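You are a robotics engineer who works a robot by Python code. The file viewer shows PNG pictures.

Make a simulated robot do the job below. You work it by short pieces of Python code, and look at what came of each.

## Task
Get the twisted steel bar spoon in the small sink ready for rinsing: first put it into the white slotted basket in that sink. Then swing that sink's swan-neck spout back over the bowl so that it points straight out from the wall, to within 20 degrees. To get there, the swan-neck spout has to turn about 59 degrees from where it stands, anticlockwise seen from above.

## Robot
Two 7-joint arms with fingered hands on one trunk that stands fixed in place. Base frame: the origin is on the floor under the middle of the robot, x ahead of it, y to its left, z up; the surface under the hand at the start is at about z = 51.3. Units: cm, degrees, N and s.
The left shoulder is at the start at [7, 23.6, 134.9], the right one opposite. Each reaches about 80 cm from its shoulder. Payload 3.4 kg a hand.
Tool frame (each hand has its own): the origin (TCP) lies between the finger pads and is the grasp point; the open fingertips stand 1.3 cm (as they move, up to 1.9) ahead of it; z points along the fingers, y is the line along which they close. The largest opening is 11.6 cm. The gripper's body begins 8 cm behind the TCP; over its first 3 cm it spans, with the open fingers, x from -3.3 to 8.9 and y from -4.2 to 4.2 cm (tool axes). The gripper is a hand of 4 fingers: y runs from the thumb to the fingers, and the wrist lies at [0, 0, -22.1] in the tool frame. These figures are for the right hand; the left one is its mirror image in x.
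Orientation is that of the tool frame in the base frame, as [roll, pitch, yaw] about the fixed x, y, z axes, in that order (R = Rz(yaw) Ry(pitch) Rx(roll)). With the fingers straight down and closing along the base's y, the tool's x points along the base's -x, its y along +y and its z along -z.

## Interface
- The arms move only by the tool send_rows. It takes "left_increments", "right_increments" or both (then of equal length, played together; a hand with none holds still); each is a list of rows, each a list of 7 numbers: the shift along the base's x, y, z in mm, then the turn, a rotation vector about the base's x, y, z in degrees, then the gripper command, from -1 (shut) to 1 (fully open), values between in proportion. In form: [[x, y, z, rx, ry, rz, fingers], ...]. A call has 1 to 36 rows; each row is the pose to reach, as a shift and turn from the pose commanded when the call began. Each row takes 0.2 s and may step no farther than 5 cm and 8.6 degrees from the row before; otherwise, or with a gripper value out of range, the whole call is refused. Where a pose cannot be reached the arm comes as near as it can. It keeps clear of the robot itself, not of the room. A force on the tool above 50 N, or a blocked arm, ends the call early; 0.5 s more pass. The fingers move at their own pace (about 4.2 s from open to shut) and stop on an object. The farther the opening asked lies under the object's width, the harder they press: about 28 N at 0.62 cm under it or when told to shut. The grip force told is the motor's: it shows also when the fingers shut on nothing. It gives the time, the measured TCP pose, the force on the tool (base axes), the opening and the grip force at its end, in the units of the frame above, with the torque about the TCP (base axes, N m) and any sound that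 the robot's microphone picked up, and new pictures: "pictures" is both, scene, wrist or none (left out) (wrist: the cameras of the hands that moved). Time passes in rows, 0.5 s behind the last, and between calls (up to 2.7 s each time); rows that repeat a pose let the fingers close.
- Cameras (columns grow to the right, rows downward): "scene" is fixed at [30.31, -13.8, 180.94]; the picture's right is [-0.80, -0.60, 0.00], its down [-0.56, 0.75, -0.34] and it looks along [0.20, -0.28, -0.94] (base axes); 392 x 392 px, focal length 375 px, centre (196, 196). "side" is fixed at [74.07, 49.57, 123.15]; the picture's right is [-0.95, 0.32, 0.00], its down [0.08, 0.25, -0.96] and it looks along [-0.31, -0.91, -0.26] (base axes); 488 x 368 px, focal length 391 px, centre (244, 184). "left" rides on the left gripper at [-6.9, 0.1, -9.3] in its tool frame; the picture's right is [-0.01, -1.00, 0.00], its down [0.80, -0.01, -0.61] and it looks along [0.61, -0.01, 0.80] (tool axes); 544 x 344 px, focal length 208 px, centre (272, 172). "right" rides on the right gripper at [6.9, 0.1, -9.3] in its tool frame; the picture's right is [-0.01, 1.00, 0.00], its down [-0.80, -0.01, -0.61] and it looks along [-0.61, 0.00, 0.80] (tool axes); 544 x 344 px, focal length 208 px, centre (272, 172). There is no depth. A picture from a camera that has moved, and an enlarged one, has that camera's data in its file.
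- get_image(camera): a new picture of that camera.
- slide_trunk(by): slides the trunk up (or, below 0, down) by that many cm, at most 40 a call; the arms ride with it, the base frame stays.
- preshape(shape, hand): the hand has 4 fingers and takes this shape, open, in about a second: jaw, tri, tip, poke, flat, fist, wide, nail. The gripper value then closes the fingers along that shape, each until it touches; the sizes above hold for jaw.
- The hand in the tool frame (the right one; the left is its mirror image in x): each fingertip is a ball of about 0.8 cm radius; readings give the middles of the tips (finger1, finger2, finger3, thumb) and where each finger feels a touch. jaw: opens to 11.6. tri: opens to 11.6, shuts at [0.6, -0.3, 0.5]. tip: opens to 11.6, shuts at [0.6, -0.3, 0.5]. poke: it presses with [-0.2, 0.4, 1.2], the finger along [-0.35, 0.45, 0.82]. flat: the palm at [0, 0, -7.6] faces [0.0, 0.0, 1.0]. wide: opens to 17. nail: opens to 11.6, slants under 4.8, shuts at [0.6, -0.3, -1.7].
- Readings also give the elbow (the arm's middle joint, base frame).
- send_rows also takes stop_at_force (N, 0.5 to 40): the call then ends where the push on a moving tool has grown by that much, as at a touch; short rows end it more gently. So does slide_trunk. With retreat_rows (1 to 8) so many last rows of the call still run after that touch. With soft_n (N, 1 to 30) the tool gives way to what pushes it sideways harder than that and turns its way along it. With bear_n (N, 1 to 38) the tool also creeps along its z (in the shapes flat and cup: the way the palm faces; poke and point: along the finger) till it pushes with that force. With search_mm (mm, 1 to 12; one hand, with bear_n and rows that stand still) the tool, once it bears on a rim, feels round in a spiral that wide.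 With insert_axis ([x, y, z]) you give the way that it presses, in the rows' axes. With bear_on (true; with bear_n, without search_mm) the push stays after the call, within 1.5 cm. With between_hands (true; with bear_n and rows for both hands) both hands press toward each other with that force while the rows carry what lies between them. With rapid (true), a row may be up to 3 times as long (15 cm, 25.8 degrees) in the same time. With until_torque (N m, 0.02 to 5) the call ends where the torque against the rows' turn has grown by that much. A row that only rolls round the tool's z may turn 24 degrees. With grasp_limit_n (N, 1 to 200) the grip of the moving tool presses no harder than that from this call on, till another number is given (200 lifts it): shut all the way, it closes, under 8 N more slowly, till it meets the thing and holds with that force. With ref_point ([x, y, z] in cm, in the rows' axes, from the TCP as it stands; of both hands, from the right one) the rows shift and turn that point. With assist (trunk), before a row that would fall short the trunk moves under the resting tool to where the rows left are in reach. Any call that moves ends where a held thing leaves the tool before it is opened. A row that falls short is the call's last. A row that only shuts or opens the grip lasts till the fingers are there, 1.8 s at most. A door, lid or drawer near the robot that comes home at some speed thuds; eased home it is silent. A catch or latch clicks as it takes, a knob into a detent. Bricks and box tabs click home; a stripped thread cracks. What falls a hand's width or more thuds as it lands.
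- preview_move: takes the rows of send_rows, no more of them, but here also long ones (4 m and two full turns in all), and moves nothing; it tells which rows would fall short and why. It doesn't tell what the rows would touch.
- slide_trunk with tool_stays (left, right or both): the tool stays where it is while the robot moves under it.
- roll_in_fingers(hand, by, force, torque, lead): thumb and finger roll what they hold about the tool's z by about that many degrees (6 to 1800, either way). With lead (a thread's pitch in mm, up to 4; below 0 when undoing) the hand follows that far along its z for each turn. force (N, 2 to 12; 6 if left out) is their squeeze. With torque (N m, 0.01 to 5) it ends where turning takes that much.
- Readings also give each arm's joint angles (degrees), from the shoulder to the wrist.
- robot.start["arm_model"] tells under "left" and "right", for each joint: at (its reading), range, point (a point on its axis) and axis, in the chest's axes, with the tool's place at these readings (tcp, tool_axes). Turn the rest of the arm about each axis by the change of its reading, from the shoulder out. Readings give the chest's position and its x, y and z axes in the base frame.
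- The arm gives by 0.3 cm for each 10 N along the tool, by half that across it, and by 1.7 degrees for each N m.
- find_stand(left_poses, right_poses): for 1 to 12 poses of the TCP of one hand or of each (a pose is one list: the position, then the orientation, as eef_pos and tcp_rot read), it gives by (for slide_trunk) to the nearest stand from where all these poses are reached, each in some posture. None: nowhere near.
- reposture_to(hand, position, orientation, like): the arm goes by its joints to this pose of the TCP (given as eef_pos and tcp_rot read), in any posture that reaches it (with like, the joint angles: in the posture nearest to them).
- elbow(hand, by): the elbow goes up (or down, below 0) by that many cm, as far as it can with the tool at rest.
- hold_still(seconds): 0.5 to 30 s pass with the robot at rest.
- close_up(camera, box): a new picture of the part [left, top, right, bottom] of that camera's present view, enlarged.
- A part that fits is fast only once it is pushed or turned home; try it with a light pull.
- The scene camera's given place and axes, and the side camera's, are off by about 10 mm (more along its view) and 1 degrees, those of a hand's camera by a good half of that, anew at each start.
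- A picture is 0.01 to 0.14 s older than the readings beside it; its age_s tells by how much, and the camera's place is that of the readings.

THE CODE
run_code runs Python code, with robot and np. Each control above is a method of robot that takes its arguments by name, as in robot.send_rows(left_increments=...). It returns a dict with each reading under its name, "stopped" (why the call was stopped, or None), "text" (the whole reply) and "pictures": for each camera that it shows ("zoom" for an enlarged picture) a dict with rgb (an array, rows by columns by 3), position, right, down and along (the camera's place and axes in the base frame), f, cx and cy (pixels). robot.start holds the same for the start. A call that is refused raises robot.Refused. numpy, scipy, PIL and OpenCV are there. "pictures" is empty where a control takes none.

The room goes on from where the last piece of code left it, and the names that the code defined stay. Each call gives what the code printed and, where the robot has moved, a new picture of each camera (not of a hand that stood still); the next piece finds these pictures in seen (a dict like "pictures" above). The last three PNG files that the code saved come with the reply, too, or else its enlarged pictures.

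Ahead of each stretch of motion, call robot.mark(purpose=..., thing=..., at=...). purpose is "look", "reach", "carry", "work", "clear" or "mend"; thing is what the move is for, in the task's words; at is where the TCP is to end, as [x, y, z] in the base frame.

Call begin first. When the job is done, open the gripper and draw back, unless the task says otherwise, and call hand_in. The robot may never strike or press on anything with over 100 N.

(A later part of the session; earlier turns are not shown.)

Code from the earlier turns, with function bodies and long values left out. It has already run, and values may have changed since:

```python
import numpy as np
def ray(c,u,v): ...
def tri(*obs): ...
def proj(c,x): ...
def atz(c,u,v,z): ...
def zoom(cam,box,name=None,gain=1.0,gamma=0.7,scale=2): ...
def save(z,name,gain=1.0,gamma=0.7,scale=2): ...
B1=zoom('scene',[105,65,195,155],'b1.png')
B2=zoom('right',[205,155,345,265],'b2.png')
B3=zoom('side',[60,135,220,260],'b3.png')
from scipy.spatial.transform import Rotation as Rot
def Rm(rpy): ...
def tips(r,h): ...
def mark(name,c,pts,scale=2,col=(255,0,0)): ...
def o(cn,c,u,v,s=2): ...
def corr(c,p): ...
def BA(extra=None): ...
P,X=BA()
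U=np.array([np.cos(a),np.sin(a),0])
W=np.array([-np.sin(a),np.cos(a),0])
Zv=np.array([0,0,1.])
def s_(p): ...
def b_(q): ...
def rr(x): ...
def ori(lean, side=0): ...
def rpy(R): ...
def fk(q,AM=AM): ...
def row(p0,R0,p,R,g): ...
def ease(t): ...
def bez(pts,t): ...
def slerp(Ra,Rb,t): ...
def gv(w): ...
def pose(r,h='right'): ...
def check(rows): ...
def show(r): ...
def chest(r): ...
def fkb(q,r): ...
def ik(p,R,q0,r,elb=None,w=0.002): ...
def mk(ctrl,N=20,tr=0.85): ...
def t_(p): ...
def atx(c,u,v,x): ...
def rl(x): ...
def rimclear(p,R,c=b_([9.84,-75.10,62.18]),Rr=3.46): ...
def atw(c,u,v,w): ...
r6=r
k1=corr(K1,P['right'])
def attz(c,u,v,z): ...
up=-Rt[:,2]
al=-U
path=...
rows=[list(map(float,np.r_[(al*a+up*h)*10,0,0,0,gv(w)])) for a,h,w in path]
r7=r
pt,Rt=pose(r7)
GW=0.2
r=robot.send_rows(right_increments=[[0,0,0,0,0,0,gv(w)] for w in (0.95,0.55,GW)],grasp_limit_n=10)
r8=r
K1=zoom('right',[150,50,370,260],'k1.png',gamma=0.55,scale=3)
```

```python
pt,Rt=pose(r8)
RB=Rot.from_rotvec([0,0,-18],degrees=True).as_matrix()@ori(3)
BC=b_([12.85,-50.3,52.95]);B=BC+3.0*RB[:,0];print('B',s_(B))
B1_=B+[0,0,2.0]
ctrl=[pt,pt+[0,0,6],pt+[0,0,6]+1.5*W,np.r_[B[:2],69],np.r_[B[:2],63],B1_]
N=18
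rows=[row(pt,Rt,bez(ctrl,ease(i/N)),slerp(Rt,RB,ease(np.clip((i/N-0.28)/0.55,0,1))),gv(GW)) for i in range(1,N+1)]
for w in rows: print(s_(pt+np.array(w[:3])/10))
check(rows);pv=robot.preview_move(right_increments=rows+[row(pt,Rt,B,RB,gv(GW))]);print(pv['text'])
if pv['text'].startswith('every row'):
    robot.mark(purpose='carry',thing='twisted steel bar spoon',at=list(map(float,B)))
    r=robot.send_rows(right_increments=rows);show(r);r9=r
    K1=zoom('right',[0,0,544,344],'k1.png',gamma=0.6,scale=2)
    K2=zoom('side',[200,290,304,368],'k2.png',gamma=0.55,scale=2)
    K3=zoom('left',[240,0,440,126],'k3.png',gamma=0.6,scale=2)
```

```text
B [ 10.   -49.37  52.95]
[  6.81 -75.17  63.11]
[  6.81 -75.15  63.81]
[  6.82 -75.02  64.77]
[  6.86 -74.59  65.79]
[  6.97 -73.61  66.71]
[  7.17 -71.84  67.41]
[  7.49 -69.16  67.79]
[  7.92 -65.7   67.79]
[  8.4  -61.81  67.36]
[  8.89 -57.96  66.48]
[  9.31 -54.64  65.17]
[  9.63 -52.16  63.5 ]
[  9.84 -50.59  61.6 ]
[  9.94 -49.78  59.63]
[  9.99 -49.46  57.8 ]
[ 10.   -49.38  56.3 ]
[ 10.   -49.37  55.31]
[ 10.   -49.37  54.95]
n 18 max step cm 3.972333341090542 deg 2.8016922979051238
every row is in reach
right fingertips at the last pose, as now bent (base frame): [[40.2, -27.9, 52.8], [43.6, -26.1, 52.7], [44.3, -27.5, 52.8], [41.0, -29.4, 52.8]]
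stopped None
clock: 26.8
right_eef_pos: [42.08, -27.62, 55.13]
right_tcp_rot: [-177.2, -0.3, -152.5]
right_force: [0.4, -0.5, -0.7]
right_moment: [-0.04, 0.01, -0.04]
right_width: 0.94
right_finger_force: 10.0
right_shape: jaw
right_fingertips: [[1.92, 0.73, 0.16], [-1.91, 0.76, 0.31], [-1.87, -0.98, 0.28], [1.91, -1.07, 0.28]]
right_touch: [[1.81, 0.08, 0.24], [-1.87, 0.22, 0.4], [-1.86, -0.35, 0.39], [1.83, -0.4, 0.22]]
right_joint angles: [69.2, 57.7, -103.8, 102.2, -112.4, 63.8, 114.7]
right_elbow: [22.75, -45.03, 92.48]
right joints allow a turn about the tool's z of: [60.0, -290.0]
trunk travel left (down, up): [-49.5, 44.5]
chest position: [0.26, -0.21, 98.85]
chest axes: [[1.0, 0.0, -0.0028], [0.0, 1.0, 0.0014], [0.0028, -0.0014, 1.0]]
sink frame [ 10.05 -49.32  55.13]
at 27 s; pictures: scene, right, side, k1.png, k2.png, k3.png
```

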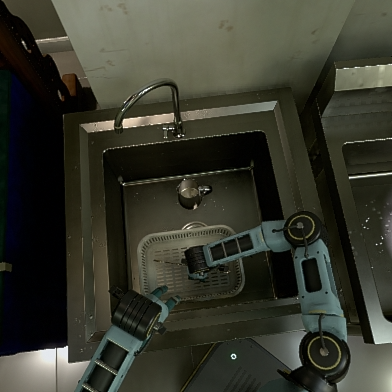

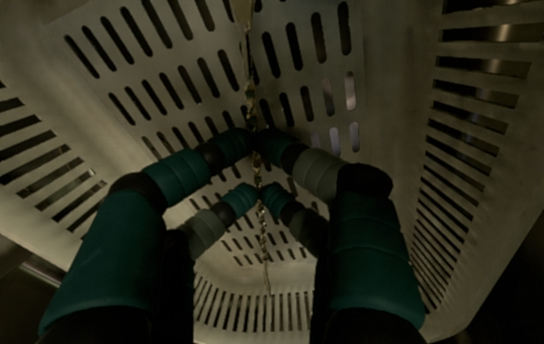

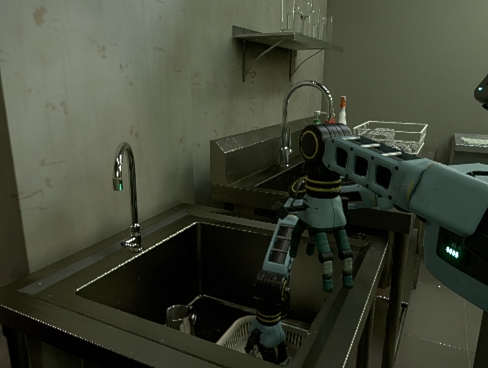

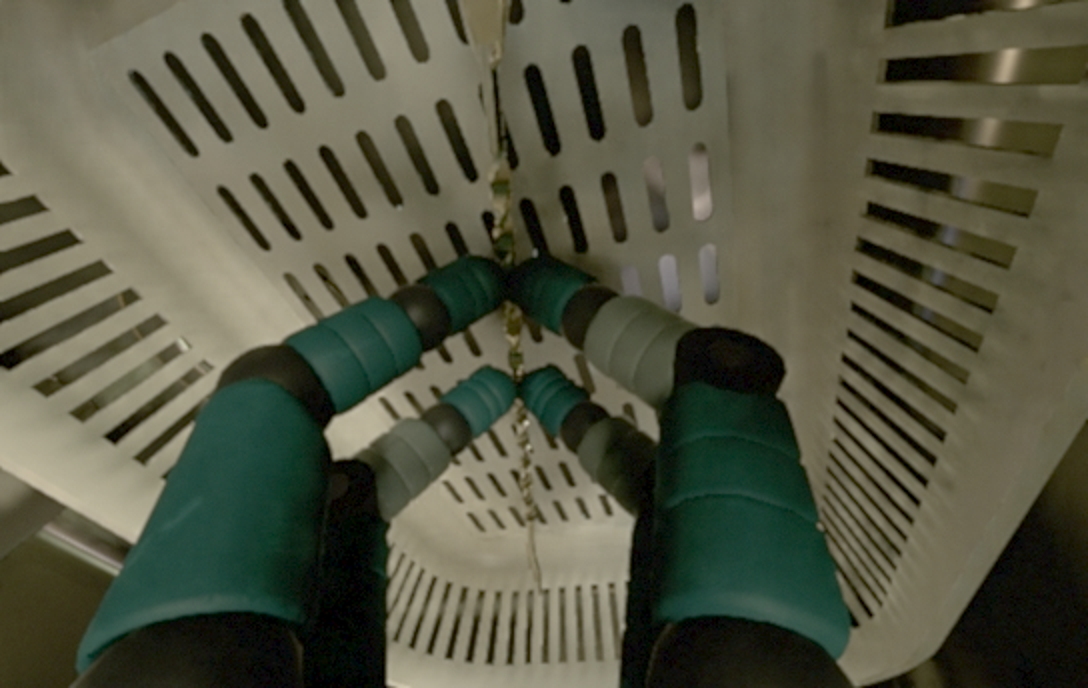

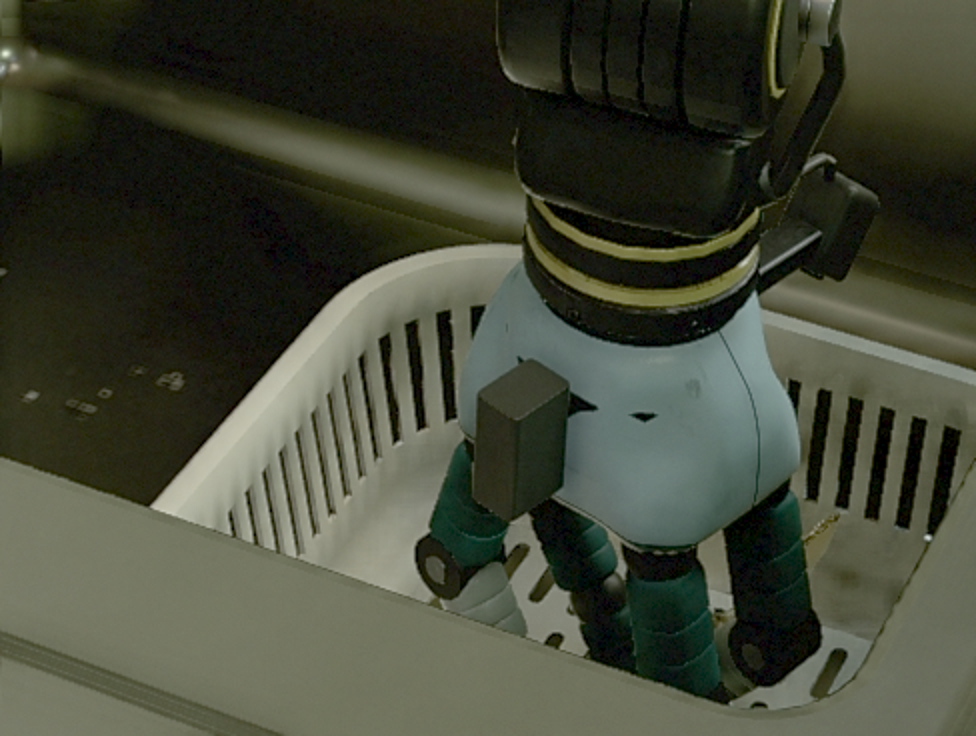

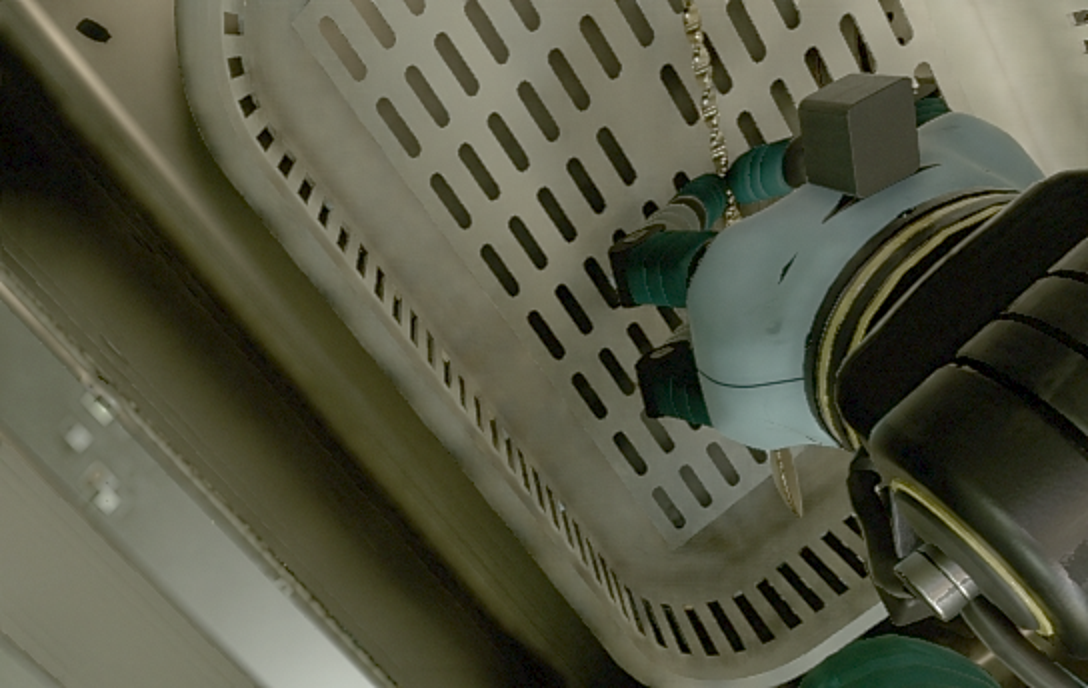

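```python
k1=corr(K1,P['right']);pt,Rt=pose(r9)
zs=np.arange(50.5,52.6,0.05);ds=[np.linalg.norm(atz(k1,163/2,112/2,z)-atz(k1,689/2,56/2,z)) for z in zs]
zf=zs[np.argmin(np.abs(np.array(ds)-13.77))];print('floor z',zf,s_(atz(k1,163/2,112/2,zf)),s_(atz(k1,689/2,56/2,zf)))
dz=pt[2]-(zf+1.5);print('down',dz)
assert 1.5<dz<2.8
robot.mark(purpose='carry',thing='twisted steel bar spoon',at=list(map(float,pt-[0,0,dz])))
r=robot.send_rows(right_increments=[[0,0,float(-10*dz*f),0,0,0,gv(GW)] for f in (0.2,0.42,0.63,0.8,0.92,1)],stop_at_force=2.5);show(r);r10=r
K1=zoom('right',[0,0,544,344],'k1.png',gamma=0.6,scale=2)
K3=zoom('left',[240,0,440,126],'k3.png',gamma=0.6,scale=2)
```

```text
floor z 51.89999999999992 [  2.03 -56.96  51.9 ] [  5.05 -43.52  51.9 ]
down 1.7300000000000821
stopped None
clock: 28.4
right_eef_pos: [42.32, -27.71, 53.36]
right_tcp_rot: [-177.0, -0.3, -152.7]
right_force: [0.5, 0.0, 0.1]
right_moment: [-0.01, -0.02, -0.02]
right_width: 0.93
right_finger_force: 10.0
right_shape: jaw
right_fingertips: [[1.92, 0.73, 0.16], [-1.91, 0.76, 0.31], [-1.87, -0.98, 0.28], [1.91, -1.07, 0.28]]
right_touch: [[1.77, 0.05, 0.27], [-1.91, 0.21, 0.3], [-1.78, -0.32, 0.36], [1.94, -0.37, 0.31]]
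right_joint angles: [67.3, 55.9, -104.1, 99.1, -113.1, 61.7, 114.2]
right_elbow: [22.81, -44.51, 91.27]
right joints allow a turn about the tool's z of: [60.0, -290.0]
trunk travel left (down, up): [-49.5, 44.5]
chest position: [0.27, -0.21, 98.85]
chest axes: [[1.0, 0.0, -0.0028], [0.0, 1.0, 0.0014], [0.0028, -0.0014, 1.0]]
sink frame [ 10.16 -49.55  53.36]
at 28 s; pictures: scene, right, side, k1.png, k3.png
```

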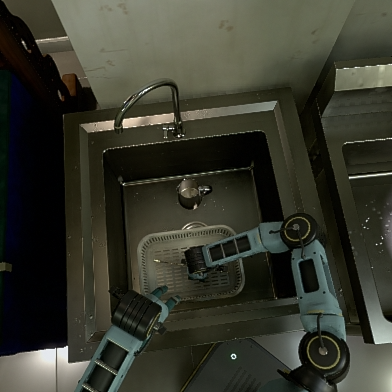

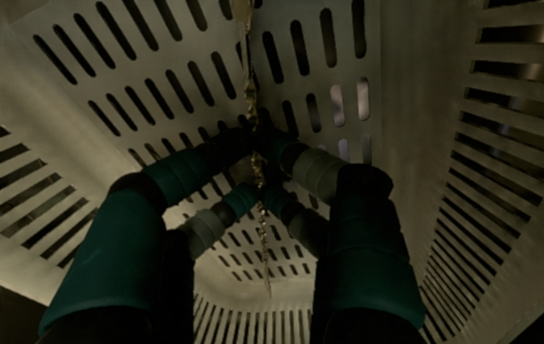

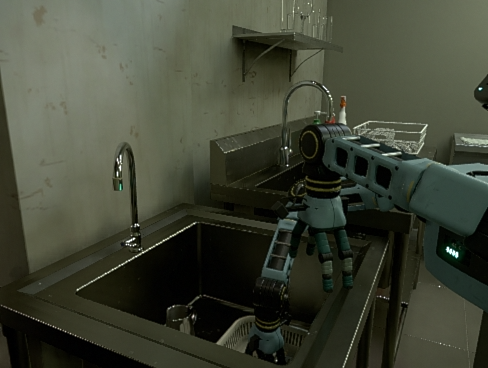

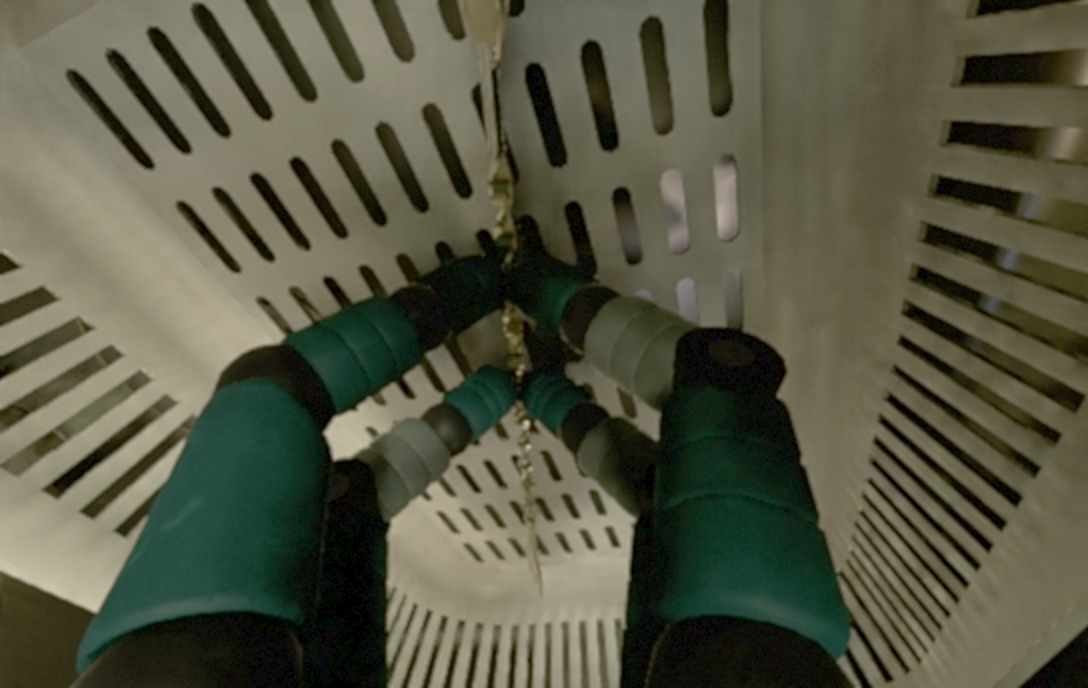

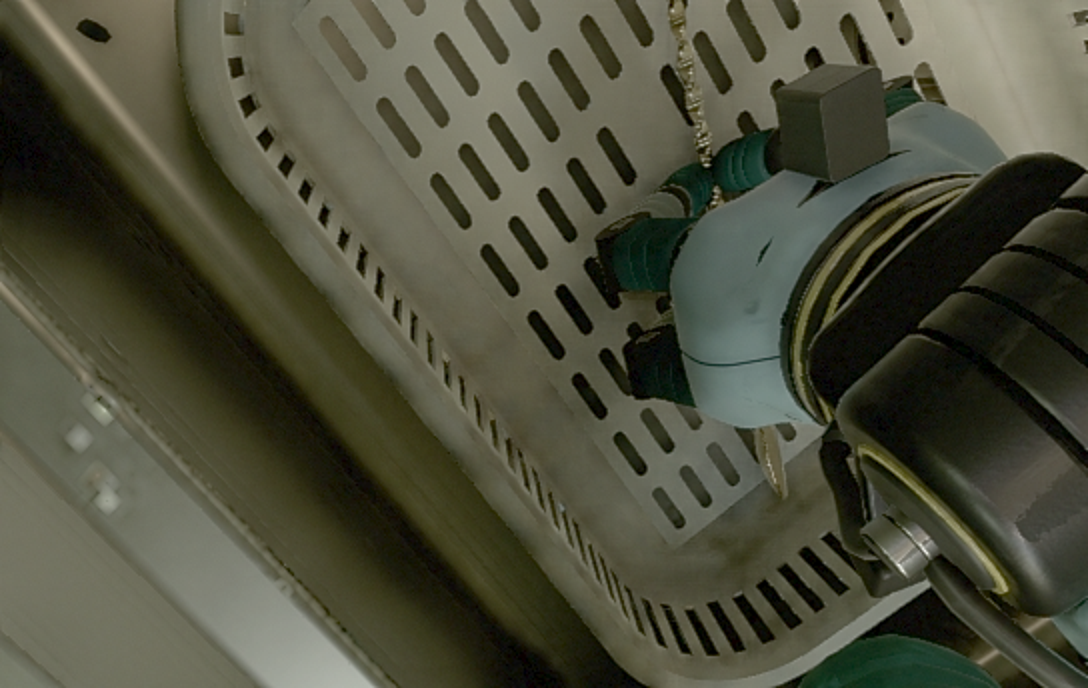

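```python
b1=corr(B1,P['scene']);b2=corr(B2,P['right']);b3=corr(B3,P['side'])
AX=np.array([70.02,-54.02,0]);NZ=X['noz']+[0.03,0.08,0.1]
er_=(NZ-AX)*[1,1,0];RAD=np.linalg.norm(er_);er_/=RAD;en=np.cross(Zv,er_)
def inplane(c,u,v):
    p,d=ray(c,u,v);x=p+d*((X['noz']-p)@en)/(d@en);return np.array([(x-AX)@er_,x[2]])
print('tube',[inplane(b2,u/2,v/2) for u,v in [(697,435),(700,487),(685,525),(650,560),(600,578),(520,580),(420,555),(350,500),(315,430)]])
print('nozzle bottom',tri((b1,122/2,572/2),(b3,357/2,321/2)),'dia',61/2/b3['f']*((NZ-b3['position'])@b3['along']),49/2/b3['f']*((NZ-b3['position'])@b3['along']))
def track(q,poses,r):
    out=[]
    for p,R in poses:
        q,e=ik(p,R,q,r,w=0.003);out.append((q,e))
    return out
# check the predictor on the last carry
q8=np.array(r8['right_joint angles']);p8,R8=pose(r8)
print('pred',track(q8,[(p8+np.array(w[:3])/10,Rot.from_rotvec(w[3:6],degrees=True).as_matrix()@R8) for w in rows],r8)[-1],r9['right_joint angles'])
def hor(h,pitch,camup=False):
    h=np.radians(h);pp=np.radians(pitch)
    z=np.array([np.cos(h)*np.cos(pp),np.sin(h)*np.cos(pp),-np.sin(pp)]);y=np.array([-np.sin(h),np.cos(h),0])*(-1 if camup else 1)
    return np.array([np.cross(y,z),y,z]).T
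def Rz(a): return Rot.from_rotvec([0,0,a],degrees=True).as_matrix()
pt,Rt=pose(r10);q10=np.array(r10['right_joint angles'])
for h0 in (-35,-50):
  for cu in (False,True):
    RS=hor(h0,8,cu);GS=NZ+[0,0,0.0];PS=GS-3*RS[:,2]-[0,0,3]
    ps=[(bez([pt,pt+[0,0,22],PS-6*RS[:,2]-[0,0,12],PS],t),slerp(Rt,RS,ease(np.clip((t-0.12)/0.8,0,1)))) for t in np.linspace(0,1,21)[1:]]+[(GS,RS)]
    ps+=[(AX+Rz(a)@(GS-AX),Rz(a)@RS) for a in np.linspace(0,58,13)[1:]]
    o_=track(q10,ps,r10);print('h0',h0,'camup',cu)
    for i in (3,7,11,15,20,23,26,29,32):
        pts,_=fkb(o_[i][0],r10);print(i,o_[i][0].round(0),round(o_[i][1],2),'elb',s_(pts[3]).round(0),'wr',pts[5].round(0),'tcp',pts[7].round(0))
```

```text
tube [array([17.45, 99.84]), array([ 17.27, 102.68]), array([ 16.38, 104.73]), array([ 14.7 , 106.64]), array([ 12.53, 107.74]), array([  9.24, 108.26]), array([  5.2 , 107.68]), array([  2.19, 105.56]), array([  0.35, 102.33])]
nozzle bottom (array([ 73.64, -36.8 , 100.35]), [0.05, 0.05]) dia 2.2291660021962625 1.7906415427478173
pred (array([  66.77,   57.97, -101.04,  101.76, -113.28,   64.35,  114.06]), np.float64(2.2376432149990418e-05)) [69.2, 57.7, -103.8, 102.2, -112.4, 63.8, 114.7]
h0 -35 camup False
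3 [  79.   63.  -97.  109. -105.   75.  113.] 0.0 elb [-18. -48.  96.] wr [ 44. -27.  88.] tcp [ 45. -28.  66.]
7 [  87.   68.  -92.  117. -116.   77.  130.] 0.0 elb [-20. -48.  98.] wr [ 42. -27.  96.] tcp [ 51. -29.  76.]
11 [  88.   63.  -90.  117. -146.   78.  158.] 0.0 elb [-18. -48.  98.] wr [ 42. -24.  98.] tcp [ 59. -31.  85.]
15 [  90.   51.  -88.  100. -164.   82.  172.] 1.9 elb [-12. -49.  99.] wr [ 48. -22. 100.] tcp [ 66. -33.  94.]
20 [  99.   41.  -91.   76. -164.   71.  171.] 0.0 elb [ -7. -48. 102.] wr [ 56. -24. 106.] tcp [ 74. -37. 103.]
23 [ 100.   59.  -90.   97. -161.   61.  167.] 0.0 elb [-16. -49. 102.] wr [ 49. -29. 106.] tcp [ 69. -37. 103.]
26 [ 101.   75.  -90.  108. -152.   43.  157.] 0.0 elb [-23. -47. 101.] wr [ 43. -35. 106.] tcp [ 65. -37. 103.]
29 [ 103.   88.  -91.  110. -120.   23.  125.] 0.0 elb [-29. -43. 100.] wr [ 39. -42. 106.] tcp [ 61. -39. 103.]
32 [108.  95. -95. 101. -50.  27.  52.] 0.0 elb [-31. -41.  99.] wr [ 37. -51. 106.] tcp [ 58. -42. 103.]
h0 -35 camup True
3 [  80.   60.  -98.  107. -104.   79.  109.] 0.0 elb [-17. -48.  96.] wr [ 44. -26.  88.] tcp [ 45. -28.  66.]
7 [  94.   45. -101.   98. -110.  101.   88.] 0.0 elb [ -9. -49. 100.] wr [ 49. -19.  96.] tcp [ 51. -29.  76.]
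11 [ 106.   35. -115.   95. -131.  102.   53.] 0.0 elb [ -5. -48. 104.] wr [ 49. -15.  96.] tcp [ 59. -31.  85.]
15 [ 117.   38. -129.   96. -150.   83.   26.] 0.0 elb [ -7. -47. 108.] wr [ 50. -19.  97.] tcp [ 66. -33.  93.]
20 [ 121.   35. -128.   76. -146.   64.    7.] 0.0 elb [ -7. -46. 110.] wr [ 56. -24. 106.] tcp [ 74. -37. 103.]
23 [ 130.   52. -130.   97. -154.   54.    5.] 0.0 elb [-15. -47. 109.] wr [ 49. -29. 106.] tcp [ 69. -37. 103.]
26 [ 138.   71. -133.  108. -154.   38.   -8.] 0.0 elb [-23. -46. 106.] wr [ 43. -35. 106.] tcp [ 65. -37. 103.]
29 [ 148.   88. -137.  110. -121.   22.  -53.] 0.0 elb [-29. -43. 100.] wr [ 39. -42. 106.] tcp [ 61. -39. 103.]
32 [ 157.   97. -139.  101.  -60.   31. -122.] 0.0 elb [-30. -42.  96.] wr [ 37. -51. 106.] tcp [ 58. -42. 103.]
h0 -50 camup False
3 [  79.   62.  -98.  108. -105.   76.  113.] 0.0 elb [-18. -48.  96.] wr [ 44. -27.  88.] tcp [ 45. -28.  66.]
7 [  88.   64.  -92.  115. -118.   81.  135.] 0.0 elb [-18. -48.  98.] wr [ 43. -25.  96.] tcp [ 52. -29.  76.]
11 [  90.   53.  -92.  110. -147.   90.  165.] 0.0 elb [-13. -49.  99.] wr [ 45. -20.  98.] tcp [ 60. -30.  85.]
15 [  90.   37.  -87.   85. -164.   96.  172.] 3.06 elb [ -5. -48.  99.] wr [ 53. -17. 101.] tcp [ 68. -33.  94.]
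20 [  99.   27.  -92.   58. -164.   82.  172.] 0.62 elb [ -1. -47. 103.] wr [ 60. -20. 106.] tcp [ 74. -37. 103.]
23 [ 100.   48.  -91.   90. -164.   79.  172.] 0.01 elb [-11. -49. 102.] wr [ 51. -24. 106.] tcp [ 69. -37. 103.]
26 [ 101.   67.  -90.  108. -160.   65.  167.] 0.0 elb [-19. -48. 101.] wr [ 44. -30. 106.] tcp [ 65. -37. 103.]
29 [ 102.   84.  -89.  116. -150.   43.  155.] 0.0 elb [-27. -44. 100.] wr [ 39. -37. 106.] tcp [ 61. -39. 103.]
32 [ 101.   97.  -88.  113. -110.   23.  114.] 0.0 elb [-32. -41.  99.] wr [ 36. -45. 106.] tcp [ 58. -42. 103.]
h0 -50 camup True
3 [  80.   60.  -98.  106. -104.   79.  109.] 0.0 elb [-16. -49.  96.] wr [ 45. -26.  88.] tcp [ 45. -28.  66.]
7 [  94.   42. -100.   92. -106.  102.   88.] 0.0 elb [ -7. -49. 100.] wr [ 51. -19.  96.] tcp [ 52. -29.  76.]
11 [ 104.   26. -115.   80. -123.  106.   53.] 0.0 elb [ -1. -46. 104.] wr [ 54. -12.  97.] tcp [ 60. -30.  85.]
15 [ 113.   23. -128.   79. -139.   92.   27.] 0.0 elb [ -1. -45. 107.] wr [ 54. -15.  98.] tcp [ 67. -32.  93.]
20 [ 116.   22. -128.   59. -139.   75.    7.] 0.0 elb [ -0. -45. 109.] wr [ 60. -20. 106.] tcp [ 74. -37. 103.]
23 [ 128.   40. -130.   90. -147.   71.   10.] 0.0 elb [-10. -46. 111.] wr [ 51. -24. 106.] tcp [ 69. -37. 103.]
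26 [ 137.   60. -134.  108. -155.   59.    4.] 0.0 elb [-19. -46. 109.] wr [ 44. -30. 106.] tcp [ 65. -37. 103.]
29 [ 146.   82. -136.  116. -151.   41.  -18.] 0.0 elb [-27. -44. 103.] wr [ 39. -37. 106.] tcp [ 61. -39. 103.]
32 [ 147.   99. -130.  113. -110.   28.  -70.] 0.0 elb [-31. -41.  96.] wr [ 36. -45. 106.] tcp [ 58. -42. 103.]
at 28 s; pictures: none, as the robot has not moved
```

```python
print('tube scene',[inplane(b1,u/2,v/2) for u,v in [(122,572),(114,524),(128,450),(170,360),(250,275),(350,200),(450,157),(530,147),(590,170)]])
def tb(r_,z): return AX+er_*r_+[0,0,z]
save(B3,'b3.png');mark('b3.png',b3,[tb(17.38,100.3),tb(17.35,102.7),tb(16.4,104.75),tb(14.7,106.65),tb(12.5,107.75),tb(9,108.3),tb(5.2,107.7),tb(2.2,105.6),tb(0.3,102.3),tb(0,95),tb(0,86)])
lowp,upp=tb(17.38,101.05),tb(16.45,104.75)
def grip(h0):
    x=(lowp-upp)/np.linalg.norm(lowp-upp);h=np.radians(h0)
    z=np.array([np.cos(h),np.sin(h),0]);z[2]=-(z@x)/x[2];z/=np.linalg.norm(z)
    R=np.array([x,np.cross(z,x),z]).T
    return (lowp+upp)/2+0.0*z,R
def spath(h0,N=22):
    GS,RS=grip(h0);PS=GS-4*RS[:,2]
    w0=pt-22.1*Rt[:,2];w1=PS-22.1*RS[:,2]
    ps=[]
    for i in range(1,N+1):
        t=ease(i/N);R=slerp(Rt,RS,ease(np.clip((t-0.15)/0.85,0,1)))
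        w=bez([w0,w0+[0,0,18],np.array([w0[0]+1,w0[1]-3,w1[2]+1]),w1],t);ps.append((w+22.1*R[:,2],R))
    return ps,GS,RS
for h0 in (-20,-28,-36):
    ps,GS,RS=spath(h0);ps=ps+[(GS,RS)]+[(AX+Rz(a)@(GS-AX),Rz(a)@RS) for a in np.linspace(0,58,13)[1:]]
    ps.append((ps[-1][0]-8*ps[-1][1][:,2],ps[-1][1]))
    o_=track(q10,ps,r10);print('h0',h0)
    for i in (5,9,12,15,18,21,22,25,28,31,34,35):
        pts,_=fkb(o_[i][0],r10);print(i,o_[i][0].round(0),round(o_[i][1],2),'elb',s_(pts[3]).round(0),'wr',pts[5].round(0),'tcp',pts[7].round(0))
    print(robot.preview_move(right_increments=[row(pt,Rt,p,R,0) for p,R in ps])['text'].split('\n')[0])
```

```text
tube scene [array([ 17.58, 100.23]), array([ 17.27, 102.53]), array([ 16.14, 105.15]), array([ 14.19, 107.5 ]), array([ 11.33, 108.58]), array([  8.01, 108.75]), array([  4.81, 107.7 ]), array([  2.27, 105.85]), array([  0.39, 103.1 ])]
h0 -20
5 [  76.   63. -100.  110. -107.   73.  113.] 0.0 elb [-18. -48.  95.] wr [ 42. -27.  85.] tcp [ 43. -28.  63.]
9 [  85.   68.  -91.  114. -113.   69.  126.] 0.0 elb [-20. -48.  98.] wr [ 43. -28.  95.] tcp [ 52. -28.  74.]
12 [  88.   67.  -85.  111. -136.   61.  150.] 0.0 elb [-19. -48.  99.] wr [ 44. -28. 100.] tcp [ 62. -31.  88.]
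15 [  88.   63.  -80.  105. -160.   60.  172.] 0.0 elb [-18. -48.  99.] wr [ 46. -29. 103.] tcp [ 67. -34.  99.]
18 [  85.   59.  -71.   99. -164.   60.  172.] 2.2 elb [-16. -49.  98.] wr [ 48. -30. 106.] tcp [ 69. -36. 104.]
21 [  86.   58.  -72.   96. -164.   59.  172.] 2.57 elb [-15. -49.  99.] wr [ 49. -30. 106.] tcp [ 70. -37. 104.]
22 [  89.   53.  -76.   84. -164.   53.  172.] 2.38 elb [-13. -49.  99.] wr [ 53. -31. 106.] tcp [ 74. -38. 104.]
25 [  80.   67.  -69.   98. -163.   38.  172.] 0.0 elb [-20. -48.  98.] wr [ 47. -35. 104.] tcp [ 69. -37. 103.]
28 [  84.   80.  -75.  103. -140.   17.  154.] 0.0 elb [-25. -46.  99.] wr [ 43. -41. 104.] tcp [ 65. -38. 103.]
31 [ 77.  88. -68.  98. -37.  17.  53.] 0.01 elb [-28. -43.  99.] wr [ 41. -48. 104.] tcp [ 61. -40. 103.]
34 [ 76.  88. -67.  84. -14.  43.  29.] 0.0 elb [-29. -43.  99.] wr [ 40. -56. 104.] tcp [ 58. -42. 103.]
35 [ 77.  99. -70.  85.  -7.  52.  24.] 0.0 elb [-32. -40. 100.] wr [ 34. -61. 104.] tcp [ 52. -47. 103.]
right hand would fall short: row 17, 18, 19, 20, 21, 22, 23, 24, 25 (row 17: joint 5, 7 at its end (1 is at the shoulder); short by 0.5 cm and 2.0 degrees; another posture of the arm reaches the last pose; with assist the robot looks for a place from which the rows are in reach)
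h0 -28
5 [  76.   63. -100.  110. -107.   73.  113.] 0.0 elb [-18. -48.  95.] wr [ 42. -27.  85.] tcp [ 43. -28.  63.]
9 [  85.   67.  -91.  114. -114.   72.  128.] 0.0 elb [-20. -48.  98.] wr [ 43. -27.  95.] tcp [ 52. -28.  75.]
12 [  89.   65.  -85.  110. -138.   67.  153.] 0.0 elb [-19. -48.  99.] wr [ 45. -28. 101.] tcp [ 62. -32.  88.]
15 [  88.   59.  -78.  103. -161.   70.  172.] 0.0 elb [-16. -49.  99.] wr [ 47. -27. 104.] tcp [ 67. -35.  99.]
18 [  89.   54.  -74.   95. -164.   71.  172.] 2.66 elb [-13. -49.  99.] wr [ 49. -27. 107.] tcp [ 69. -36. 104.]
21 [  90.   51.  -75.   92. -164.   70.  172.] 3.12 elb [-12. -49. 100.] wr [ 50. -26. 108.] tcp [ 70. -36. 104.]
22 [  92.   47.  -78.   80. -164.   63.  172.] 2.86 elb [-10. -49. 100.] wr [ 54. -28. 107.] tcp [ 74. -38. 104.]
25 [  82.   63.  -70.   98. -164.   51.  172.] 0.43 elb [-18. -48.  98.] wr [ 48. -32. 105.] tcp [ 69. -37. 103.]
28 [  82.   78.  -71.  106. -151.   31.  164.] 0.0 elb [-24. -46.  99.] wr [ 43. -38. 104.] tcp [ 65. -38. 103.]
31 [ 84.  89. -74. 105. -89.  13. 105.] 0.01 elb [-29. -43.  99.] wr [ 40. -45. 104.] tcp [ 61. -40. 103.]
34 [ 87.  92. -78.  93. -23.  32.  39.] 0.0 elb [-30. -42.  99.] wr [ 39. -53. 104.] tcp [ 58. -42. 103.]
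35 [ 90. 105. -79.  98. -18.  40.  35.] 0.0 elb [-34. -38.  99.] wr [ 32. -57. 105.] tcp [ 51. -46. 103.]
right hand would fall short: row 17, 18, 19, 20, 21, 22, 23, 24, 25 (row 17: joint 5, 7 at its end (1 is at the shoulder); short by 0.7 cm and 3.0 degrees; another posture of the arm reaches the last pose; with assist the robot looks for a place from which the rows are in reach)
h0 -36
5 [  76.   63. -100.  110. -107.   73.  113.] 0.0 elb [-18. -48.  95.] wr [ 42. -27.  85.] tcp [ 43. -28.  63.]
9 [  86.   67.  -92.  114. -115.   74.  130.] 0.0 elb [-19. -48.  98.] wr [ 43. -27.  95.] tcp [ 52. -29.  75.]
12 [  91.   63.  -86.  109. -138.   73.  155.] 0.0 elb [-18. -48.  99.] wr [ 45. -27. 101.] tcp [ 62. -33.  88.]
15 [  89.   55.  -78.  100. -162.   79.  172.] 0.0 elb [-14. -49.  99.] wr [ 48. -25. 105.] tcp [ 67. -36.  99.]
18 [  92.   48.  -76.   90. -164.   80.  172.] 3.07 elb [-10. -49. 100.] wr [ 51. -24. 109.] tcp [ 69. -36. 104.]
21 [  94.   44.  -77.   85. -164.   79.  172.] 3.59 elb [ -9. -49. 101.] wr [ 52. -23. 109.] tcp [ 70. -36. 105.]
22 [  94.   41.  -80.   73. -164.   71.  172.] 3.26 elb [ -7. -49. 101.] wr [ 56. -26. 108.] tcp [ 74. -38. 104.]
25 [  86.   58.  -72.   96. -164.   62.  172.] 0.97 elb [-15. -49.  99.] wr [ 49. -29. 106.] tcp [ 69. -37. 103.]
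28 [  81.   74.  -69.  108. -156.   45.  168.] 0.0 elb [-23. -47.  98.] wr [ 43. -35. 105.] tcp [ 65. -38. 103.]
31 [  82.   88.  -71.  110. -127.   22.  143.] 0.0 elb [-29. -43.  99.] wr [ 39. -42. 105.] tcp [ 61. -40. 103.]
34 [ 90.  95. -79. 101. -44.  23.  60.] 0.0 elb [-31. -41.  99.] wr [ 37. -51. 105.] tcp [ 58. -42. 103.]
35 [ 95. 109. -81. 109. -37.  30.  54.] 0.0 elb [-35. -36.  99.] wr [ 30. -54. 106.] tcp [ 50. -45. 104.]
right hand would fall short: row 17, 18, 19, 20, 21, 22, 23, 24, 25, 26 (row 17: joint 5, 7 at its end (1 is at the shoulder); short by 1.0 cm and 3.0 degrees; another posture of the arm reaches the last pose; with assist the robot looks for a place from which the rows are in reach)
at 28 s; pictures: scene, side, b3.png
```

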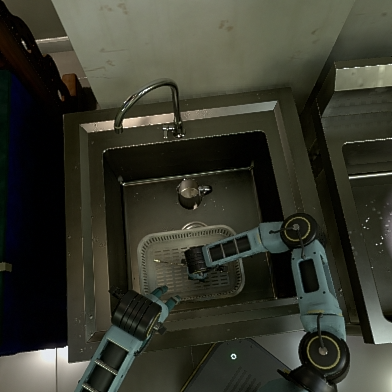

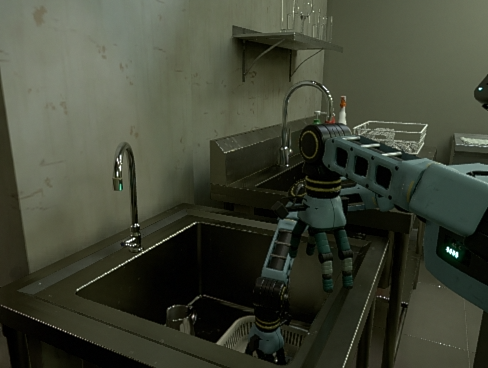

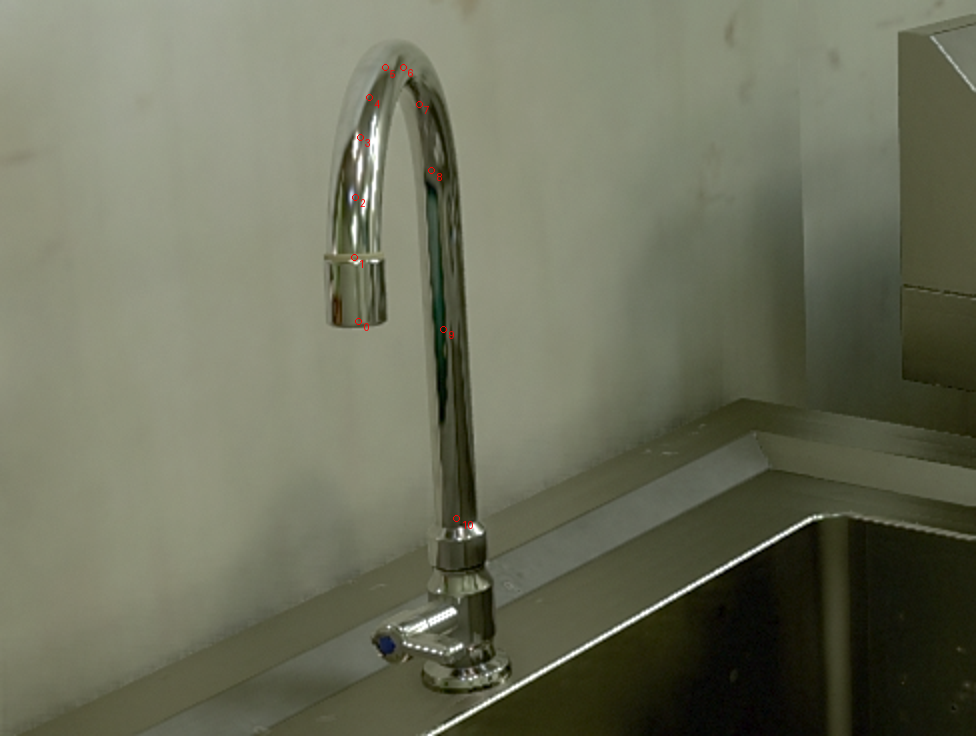

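```python
def ell(th): th=np.radians(th);return tb(8.69+8.69*np.cos(th),101.4+7.2*np.sin(th))
TUBE=np.array([tb(17.38,z) for z in (100.3,101)]+[ell(t) for t in range(0,181,5)]+[tb(0,z) for z in np.arange(101,78,-1.)])
def grip2(phi):
    a,b=ell(32),ell(59.5);x=(b-a)/np.linalg.norm(b-a);nout=np.cross(en,x)
    if nout[2]<0: nout=-nout
    z=-en*np.cos(np.radians(phi))-nout*np.sin(np.radians(phi))
    return (a+b)/2,np.array([x,np.cross(z,x),z]).T
GS,RS=grip2(35);print(GS,RS,rpy(RS))
OW=5.5
def handpts(p,R,w):
    h=w/2+0.8
    return np.array([p+R@np.array([x,s*y,z]) for x in(-1.9,1.9) for s in(-1,1) for y,z in[(h,.5),(h+.7,-1.2),(h+1.6,-4)]]+[p+R@np.array([8,0,-9])])
def spath2(N=24):
    PS=GS-4.5*RS[:,2]
    w0=pt-22.1*Rt[:,2];w1=PS-22.1*RS[:,2]
    ps=[]
    for i in range(1,N+1):
        t=ease(i/N);R=slerp(Rt,RS,ease(np.clip((t-0.08)/0.92,0,1)))
        w=bez([w0,w0+[0,0,20],np.array([w0[0]+1,w0[1]-2,w1[2]+3]),w1],t);ps.append((w+22.1*R[:,2],R))
    return ps
ps=spath2()
full=ps+[(GS,RS)]+[(AX+Rz(a)@(GS-AX),Rz(a)@RS) for a in np.linspace(0,58,9)[1:]]
full.append((full[-1][0]-9*full[-1][1][:,2],full[-1][1]))
o_=track(q10,full,r10)
for i,(p,R) in enumerate(full):
    pts,_=fkb(o_[i][0],r10)
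    cl=np.linalg.norm(handpts(p,R,OW)[:,None]-TUBE[None],axis=2).min() if i<25 else 0
    print(i,o_[i][0].round(0),round(o_[i][1],2),'elb',s_(pts[3]).round(0),'wr',pts[5].round(0),'tcp',s_(p).round(1),'cl',round(cl,1))
rows=[row(pt,Rt,p,R,0) for p,R in full];check(rows[:24])
print(robot.preview_move(right_increments=rows)['text'].split('\n')[0])
```

```text
[ 73.04 -39.76 106.41] [[-0.16 -0.67  0.73]
 [-0.76 -0.38 -0.52]
 [ 0.63 -0.64 -0.45]] [-125.    -38.91 -101.94]
0 [  68.   56. -104.   99. -113.   62.  114.] 0.0 elb [-15. -48.  92.] wr [ 42. -27.  76.] tcp [ 10.2 -49.6  53.7] cl 39.1
1 [  68.   57. -104.  100. -112.   63.  114.] 0.0 elb [-16. -48.  92.] wr [ 42. -27.  77.] tcp [ 10.2 -49.6  54.5] cl 38.6
2 [  70.   58. -103.  102. -111.   65.  114.] 0.0 elb [-16. -48.  92.] wr [ 42. -27.  78.] tcp [ 10.2 -49.6  56. ] cl 37.9
3 [  72.   60. -102.  105. -110.   67.  114.] 0.0 elb [-17. -48.  93.] wr [ 42. -27.  80.] tcp [ 10.2 -49.6  57.9] cl 36.9
4 [  74.   62. -101.  108. -109.   70.  113.] 0.0 elb [-18. -48.  94.] wr [ 42. -27.  82.] tcp [ 10.1 -49.7  60.3] cl 35.8
5 [  77.   63. -100.  110. -107.   74.  112.] 0.0 elb [-18. -48.  95.] wr [ 42. -27.  85.] tcp [  9.9 -50.2  63.1] cl 34.4
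6 [  80.   65.  -98.  113. -106.   79.  110.] 0.0 elb [-19. -48.  96.] wr [ 42. -27.  88.] tcp [  9.7 -51.   66.2] cl 32.8
7 [  84.   66.  -97.  114. -106.   84.  106.] 0.0 elb [-19. -48.  97.] wr [ 42. -27.  92.] tcp [  9.3 -52.3  69.8] cl 31.0
8 [  89.   67.  -95.  115. -106.   90.  101.] 0.0 elb [-20. -48.  98.] wr [ 42. -27.  95.] tcp [  8.9 -54.   73.6] cl 29.4
9 [  93.   67.  -94.  115. -107.   95.   94.] 0.0 elb [-20. -48.  99.] wr [ 43. -27.  99.] tcp [  8.7 -56.2  77.7] cl 27.8
10 [  98.   66.  -93.  113. -109.  100.   86.] 0.0 elb [-19. -48. 101.] wr [ 43. -27. 102.] tcp [  8.7 -58.7  82. ] cl 25.3
11 [ 102.   65.  -92.  111. -113.  102.   76.] 0.0 elb [-19. -48. 102.] wr [ 44. -27. 106.] tcp [  9.  -61.3  86.5] cl 21.5
12 [ 106.   63.  -92.  108. -117.  103.   65.] 0.0 elb [-18. -48. 103.] wr [ 44. -27. 109.] tcp [  9.8 -63.9  90.9] cl 18.2
13 [ 110.   60.  -92.  103. -121.  102.   55.] 0.0 elb [-17. -48. 104.] wr [ 45. -27. 111.] tcp [ 11.1 -66.3  95.1] cl 15.3
14 [ 113.   58.  -92.   99. -124.   99.   46.] 0.0 elb [-16. -48. 105.] wr [ 46. -27. 114.] tcp [ 12.6 -68.5  98.9] cl 12.5
15 [ 115.   55.  -93.   94. -127.   96.   38.] 0.0 elb [-15. -48. 106.] wr [ 47. -27. 115.] tcp [ 14.3 -70.2 102.1] cl 10.1
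16 [ 116.   52.  -93.   90. -129.   92.   32.] 0.0 elb [-14. -48. 107.] wr [ 48. -27. 117.] tcp [ 16.  -71.7 104.6] cl 7.9
17 [ 117.   49.  -93.   85. -131.   88.   27.] 0.0 elb [-12. -48. 108.] wr [ 49. -27. 118.] tcp [ 17.6 -72.8 106.5] cl 6.4
18 [ 117.   46.  -94.   81. -132.   85.   24.] 0.0 elb [-11. -47. 108.] wr [ 50. -27. 118.] tcp [ 19.1 -73.8 107.7] cl 5.7
19 [ 116.   44.  -94.   77. -132.   83.   22.] 0.0 elb [-10. -47. 108.] wr [ 51. -26. 119.] tcp [ 20.4 -74.5 108.3] cl 5.5
20 [ 116.   42.  -94.   74. -133.   81.   20.] 0.0 elb [ -9. -47. 108.] wr [ 52. -26. 119.] tcp [ 21.3 -75.1 108.5] cl 5.4
21 [ 116.   41.  -94.   72. -133.   80.   20.] 0.0 elb [ -9. -47. 108.] wr [ 53. -26. 118.] tcp [ 22.  -75.5 108.5] cl 5.3
22 [ 115.   40.  -94.   70. -133.   79.   19.] 0.0 elb [ -8. -47. 108.] wr [ 54. -26. 118.] tcp [ 22.5 -75.8 108.5] cl 5.3
23 [ 115.   39.  -94.   70. -133.   79.   19.] 0.0 elb [ -8. -47. 108.] wr [ 54. -26. 118.] tcp [ 22.6 -75.9 108.4] cl 5.3
24 [ 112.   36.  -95.   59. -133.   72.   16.] 0.0 elb [ -6. -47. 107.] wr [ 57. -28. 116.] tcp [ 23.3 -79.8 106.4] cl 3.4
25 [ 113.   45.  -94.   71. -131.   69.   13.] 0.0 elb [-10. -48. 107.] wr [ 54. -30. 116.] tcp [ 22.2 -78.4 106.4] cl 0
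26 [ 113.   53.  -92.   80. -127.   66.    8.] 0.0 elb [-14. -48. 106.] wr [ 51. -32. 116.] tcp [ 20.9 -77.  106.4] cl 0
27 [ 114.   60.  -91.   86. -122.   62.    1.] 0.0 elb [-17. -48. 105.] wr [ 48. -35. 116.] tcp [ 19.5 -75.9 106.4] cl 0
28 [ 114.   66.  -89.   90. -115.   58.   -9.] 0.0 elb [-20. -47. 104.] wr [ 46. -38. 116.] tcp [ 17.9 -74.9 106.4] cl 0
29 [ 113.   71.  -88.   91. -105.   55.  -21.] 0.0 elb [-22. -47. 104.] wr [ 44. -41. 116.] tcp [ 16.2 -74.1 106.4] cl 0
30 [112.  75. -86.  90. -94.  53. -35.] 0.0 elb [-24. -46. 103.] wr [ 43. -44. 116.] tcp [ 14.4 -73.6 106.4] cl 0
31 [111.  78. -84.  87. -81.  54. -50.] 0.0 elb [-25. -46. 102.] wr [ 42. -48. 116.] tcp [ 12.6 -73.3 106.4] cl 0
32 [110.  79. -82.  82. -70.  58. -65.] 0.0 elb [-25. -45. 102.] wr [ 41. -51. 116.] tcp [ 10.8 -73.2 106.4] cl 0
33 [116.  88. -77.  86. -69.  70. -65.] 0.0 elb [-29. -43. 101.] wr [ 34. -54. 120.] tcp [  3.4 -70.  110.4] cl 0
n 24 max step cm 5.193534335361381 deg 9.195028319154334
every row is in reach
at 28 s; pictures: scene, side
```

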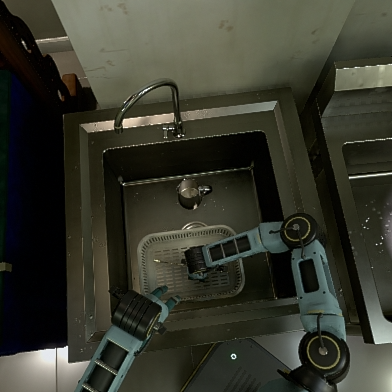

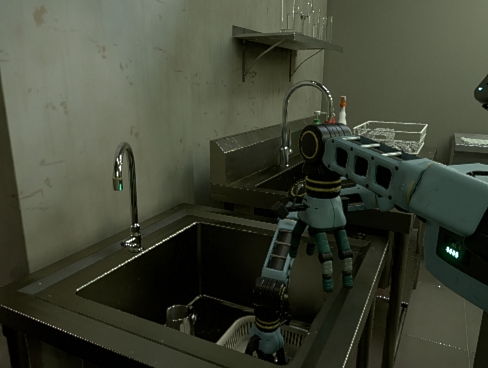

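```python
robot.mark(purpose='clear',thing='twisted steel bar spoon',at=list(map(float,pt)))
r=robot.send_rows(right_increments=[[0,0,0,0,0,0,gv(3.2)]]);show(r);r11=r
K1=zoom('right',[0,0,544,344],'k1.png',gamma=0.6,scale=2)
```

```text
stopped None
clock: 29.7
right_eef_pos: [42.33, -27.68, 53.36]
right_tcp_rot: [-177.0, -0.2, -152.6]
right_force: [0.2, 0.1, -0.1]
right_mean force: [0.22, -0.05, 0.02]
right_moment: [0.0, 0.0, -0.01]
right_width: 3.16
right_finger_force: 0.1
right_shape: jaw
right_fingertips: [[1.95, 2.42, 0.55], [-1.91, 2.4, 0.45], [-1.89, -2.41, 0.46], [1.96, -2.42, 0.37]]
right_joint angles: [67.3, 55.9, -104.1, 99.1, -113.1, 61.7, 114.3]
right_elbow: [22.81, -44.51, 91.27]
right joints allow a turn about the tool's z of: [60.0, -290.0]
trunk travel left (down, up): [-49.5, 44.5]
chest position: [0.26, -0.21, 98.85]
chest axes: [[1.0, 0.0, -0.0027], [0.0, 1.0, 0.0014], [0.0027, -0.0014, 1.0]]
sink frame [ 10.19 -49.54  53.36]
at 30 s; pictures: scene, right, side, k1.png
```

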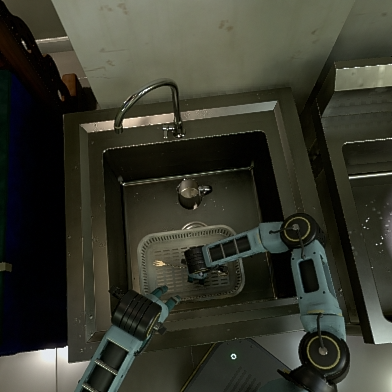

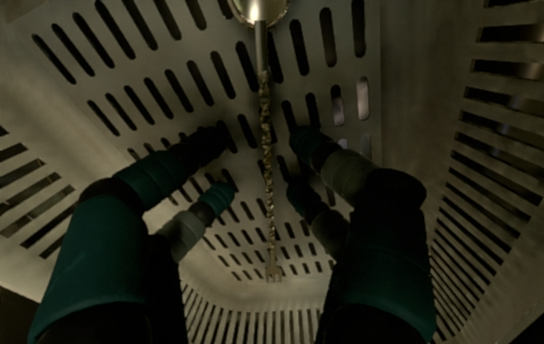

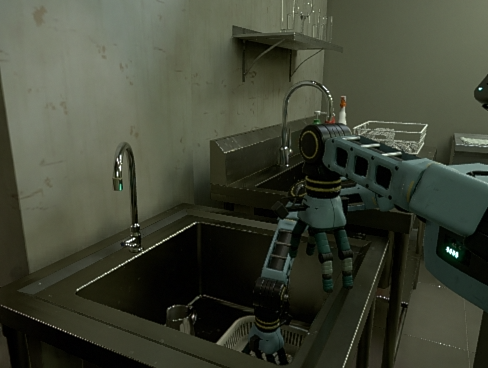

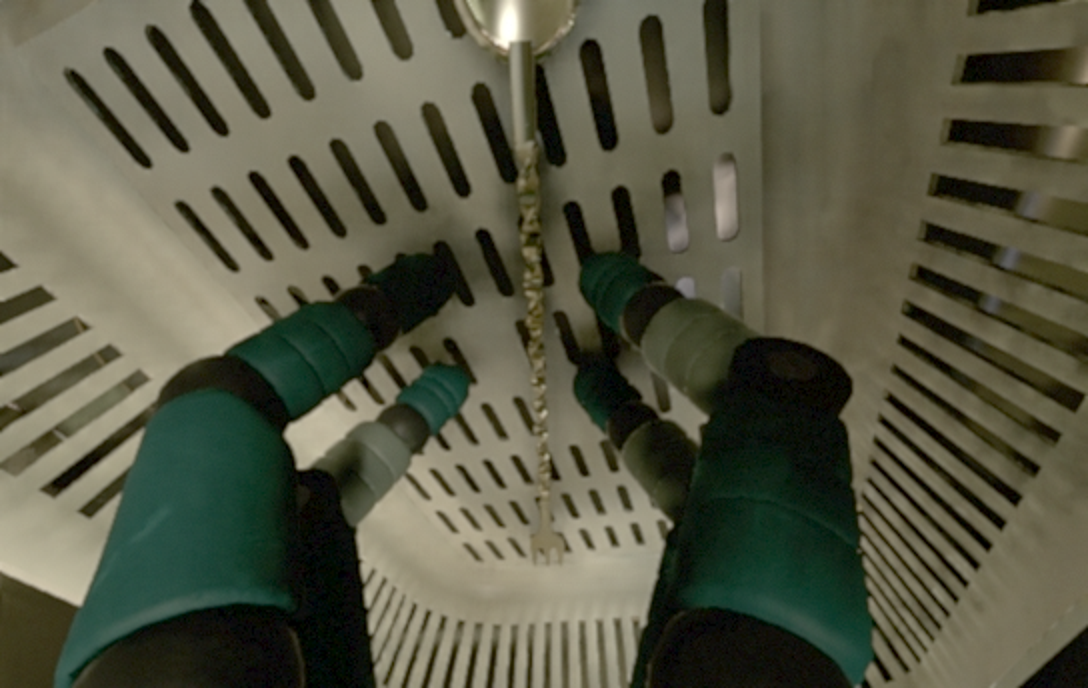

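```python
pt,Rt=pose(r11)
N=28;ps=spath2(N)
rows=[row(pt,Rt,p,R,gv(3.2+(OW-3.2)*np.clip((i-7)/5,0,1))) for i,(p,R) in enumerate(ps)];check(rows)
pv=robot.preview_move(right_increments=rows);print(pv['text'].split('\n')[0])
if pv['text'].startswith('every row'):
    robot.mark(purpose='reach',thing='swan-neck spout',at=list(map(float,GS)))
    r=robot.send_rows(right_increments=rows);show(r);r12=r;print('aim',ps[-1][0],rpy(RS))
    K1=zoom('right',[0,0,544,344],'k1.png',gamma=0.7,scale=3)
    mark('k1.png',corr(K1,P['right']),TUBE[:40:2],scale=3)
    mark('k1.png',corr(K1,P['right']),[GS+RS@np.array(t) for t in r['right_fingertips']],scale=3,col=(255,255,0))
    K2=zoom('scene',[90,65,210,185],'k2.png',gamma=0.6,scale=2)
    K3=zoom('side',[90,80,250,200],'k3.png',gamma=0.6,scale=2)
```

```text
n 28 max step cm 4.458699053126044 deg 7.88089686124291
every row is in reach
stopped None
clock: 36.2
right_eef_pos: [69.62, -37.37, 108.25]
right_tcp_rot: [-125.1, -38.8, -102.1]
right_force: [0.3, 0.1, -0.3]
right_moment: [0.02, 0.02, 0.01]
right_width: 5.49
right_finger_force: 0.1
right_shape: jaw
right_fingertips: [[1.91, 3.44, 0.46], [-1.89, 3.69, 0.43], [-1.91, -3.47, 0.4], [1.87, -3.66, 0.36]]
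right_joint angles: [115.7, 40.0, -94.5, 71.4, -132.7, 79.9, 20.2]
right_elbow: [27.64, -39.07, 108.61]
right joints allow a turn about the tool's z of: [170.0, -200.0]
trunk travel left (down, up): [-49.5, 44.5]
chest position: [0.35, -0.04, 99.0]
chest axes: [[1.0, 0.0, -0.0032], [0.0, 1.0, 0.0013], [0.0032, -0.0013, 1.0]]
sink frame [ 22.54 -75.73 108.25]
aim [ 69.76 -37.41 108.42] [-125.    -38.91 -101.94]
at 36 s; pictures: scene, right, side, k1.png, k2.png, k3.png
```

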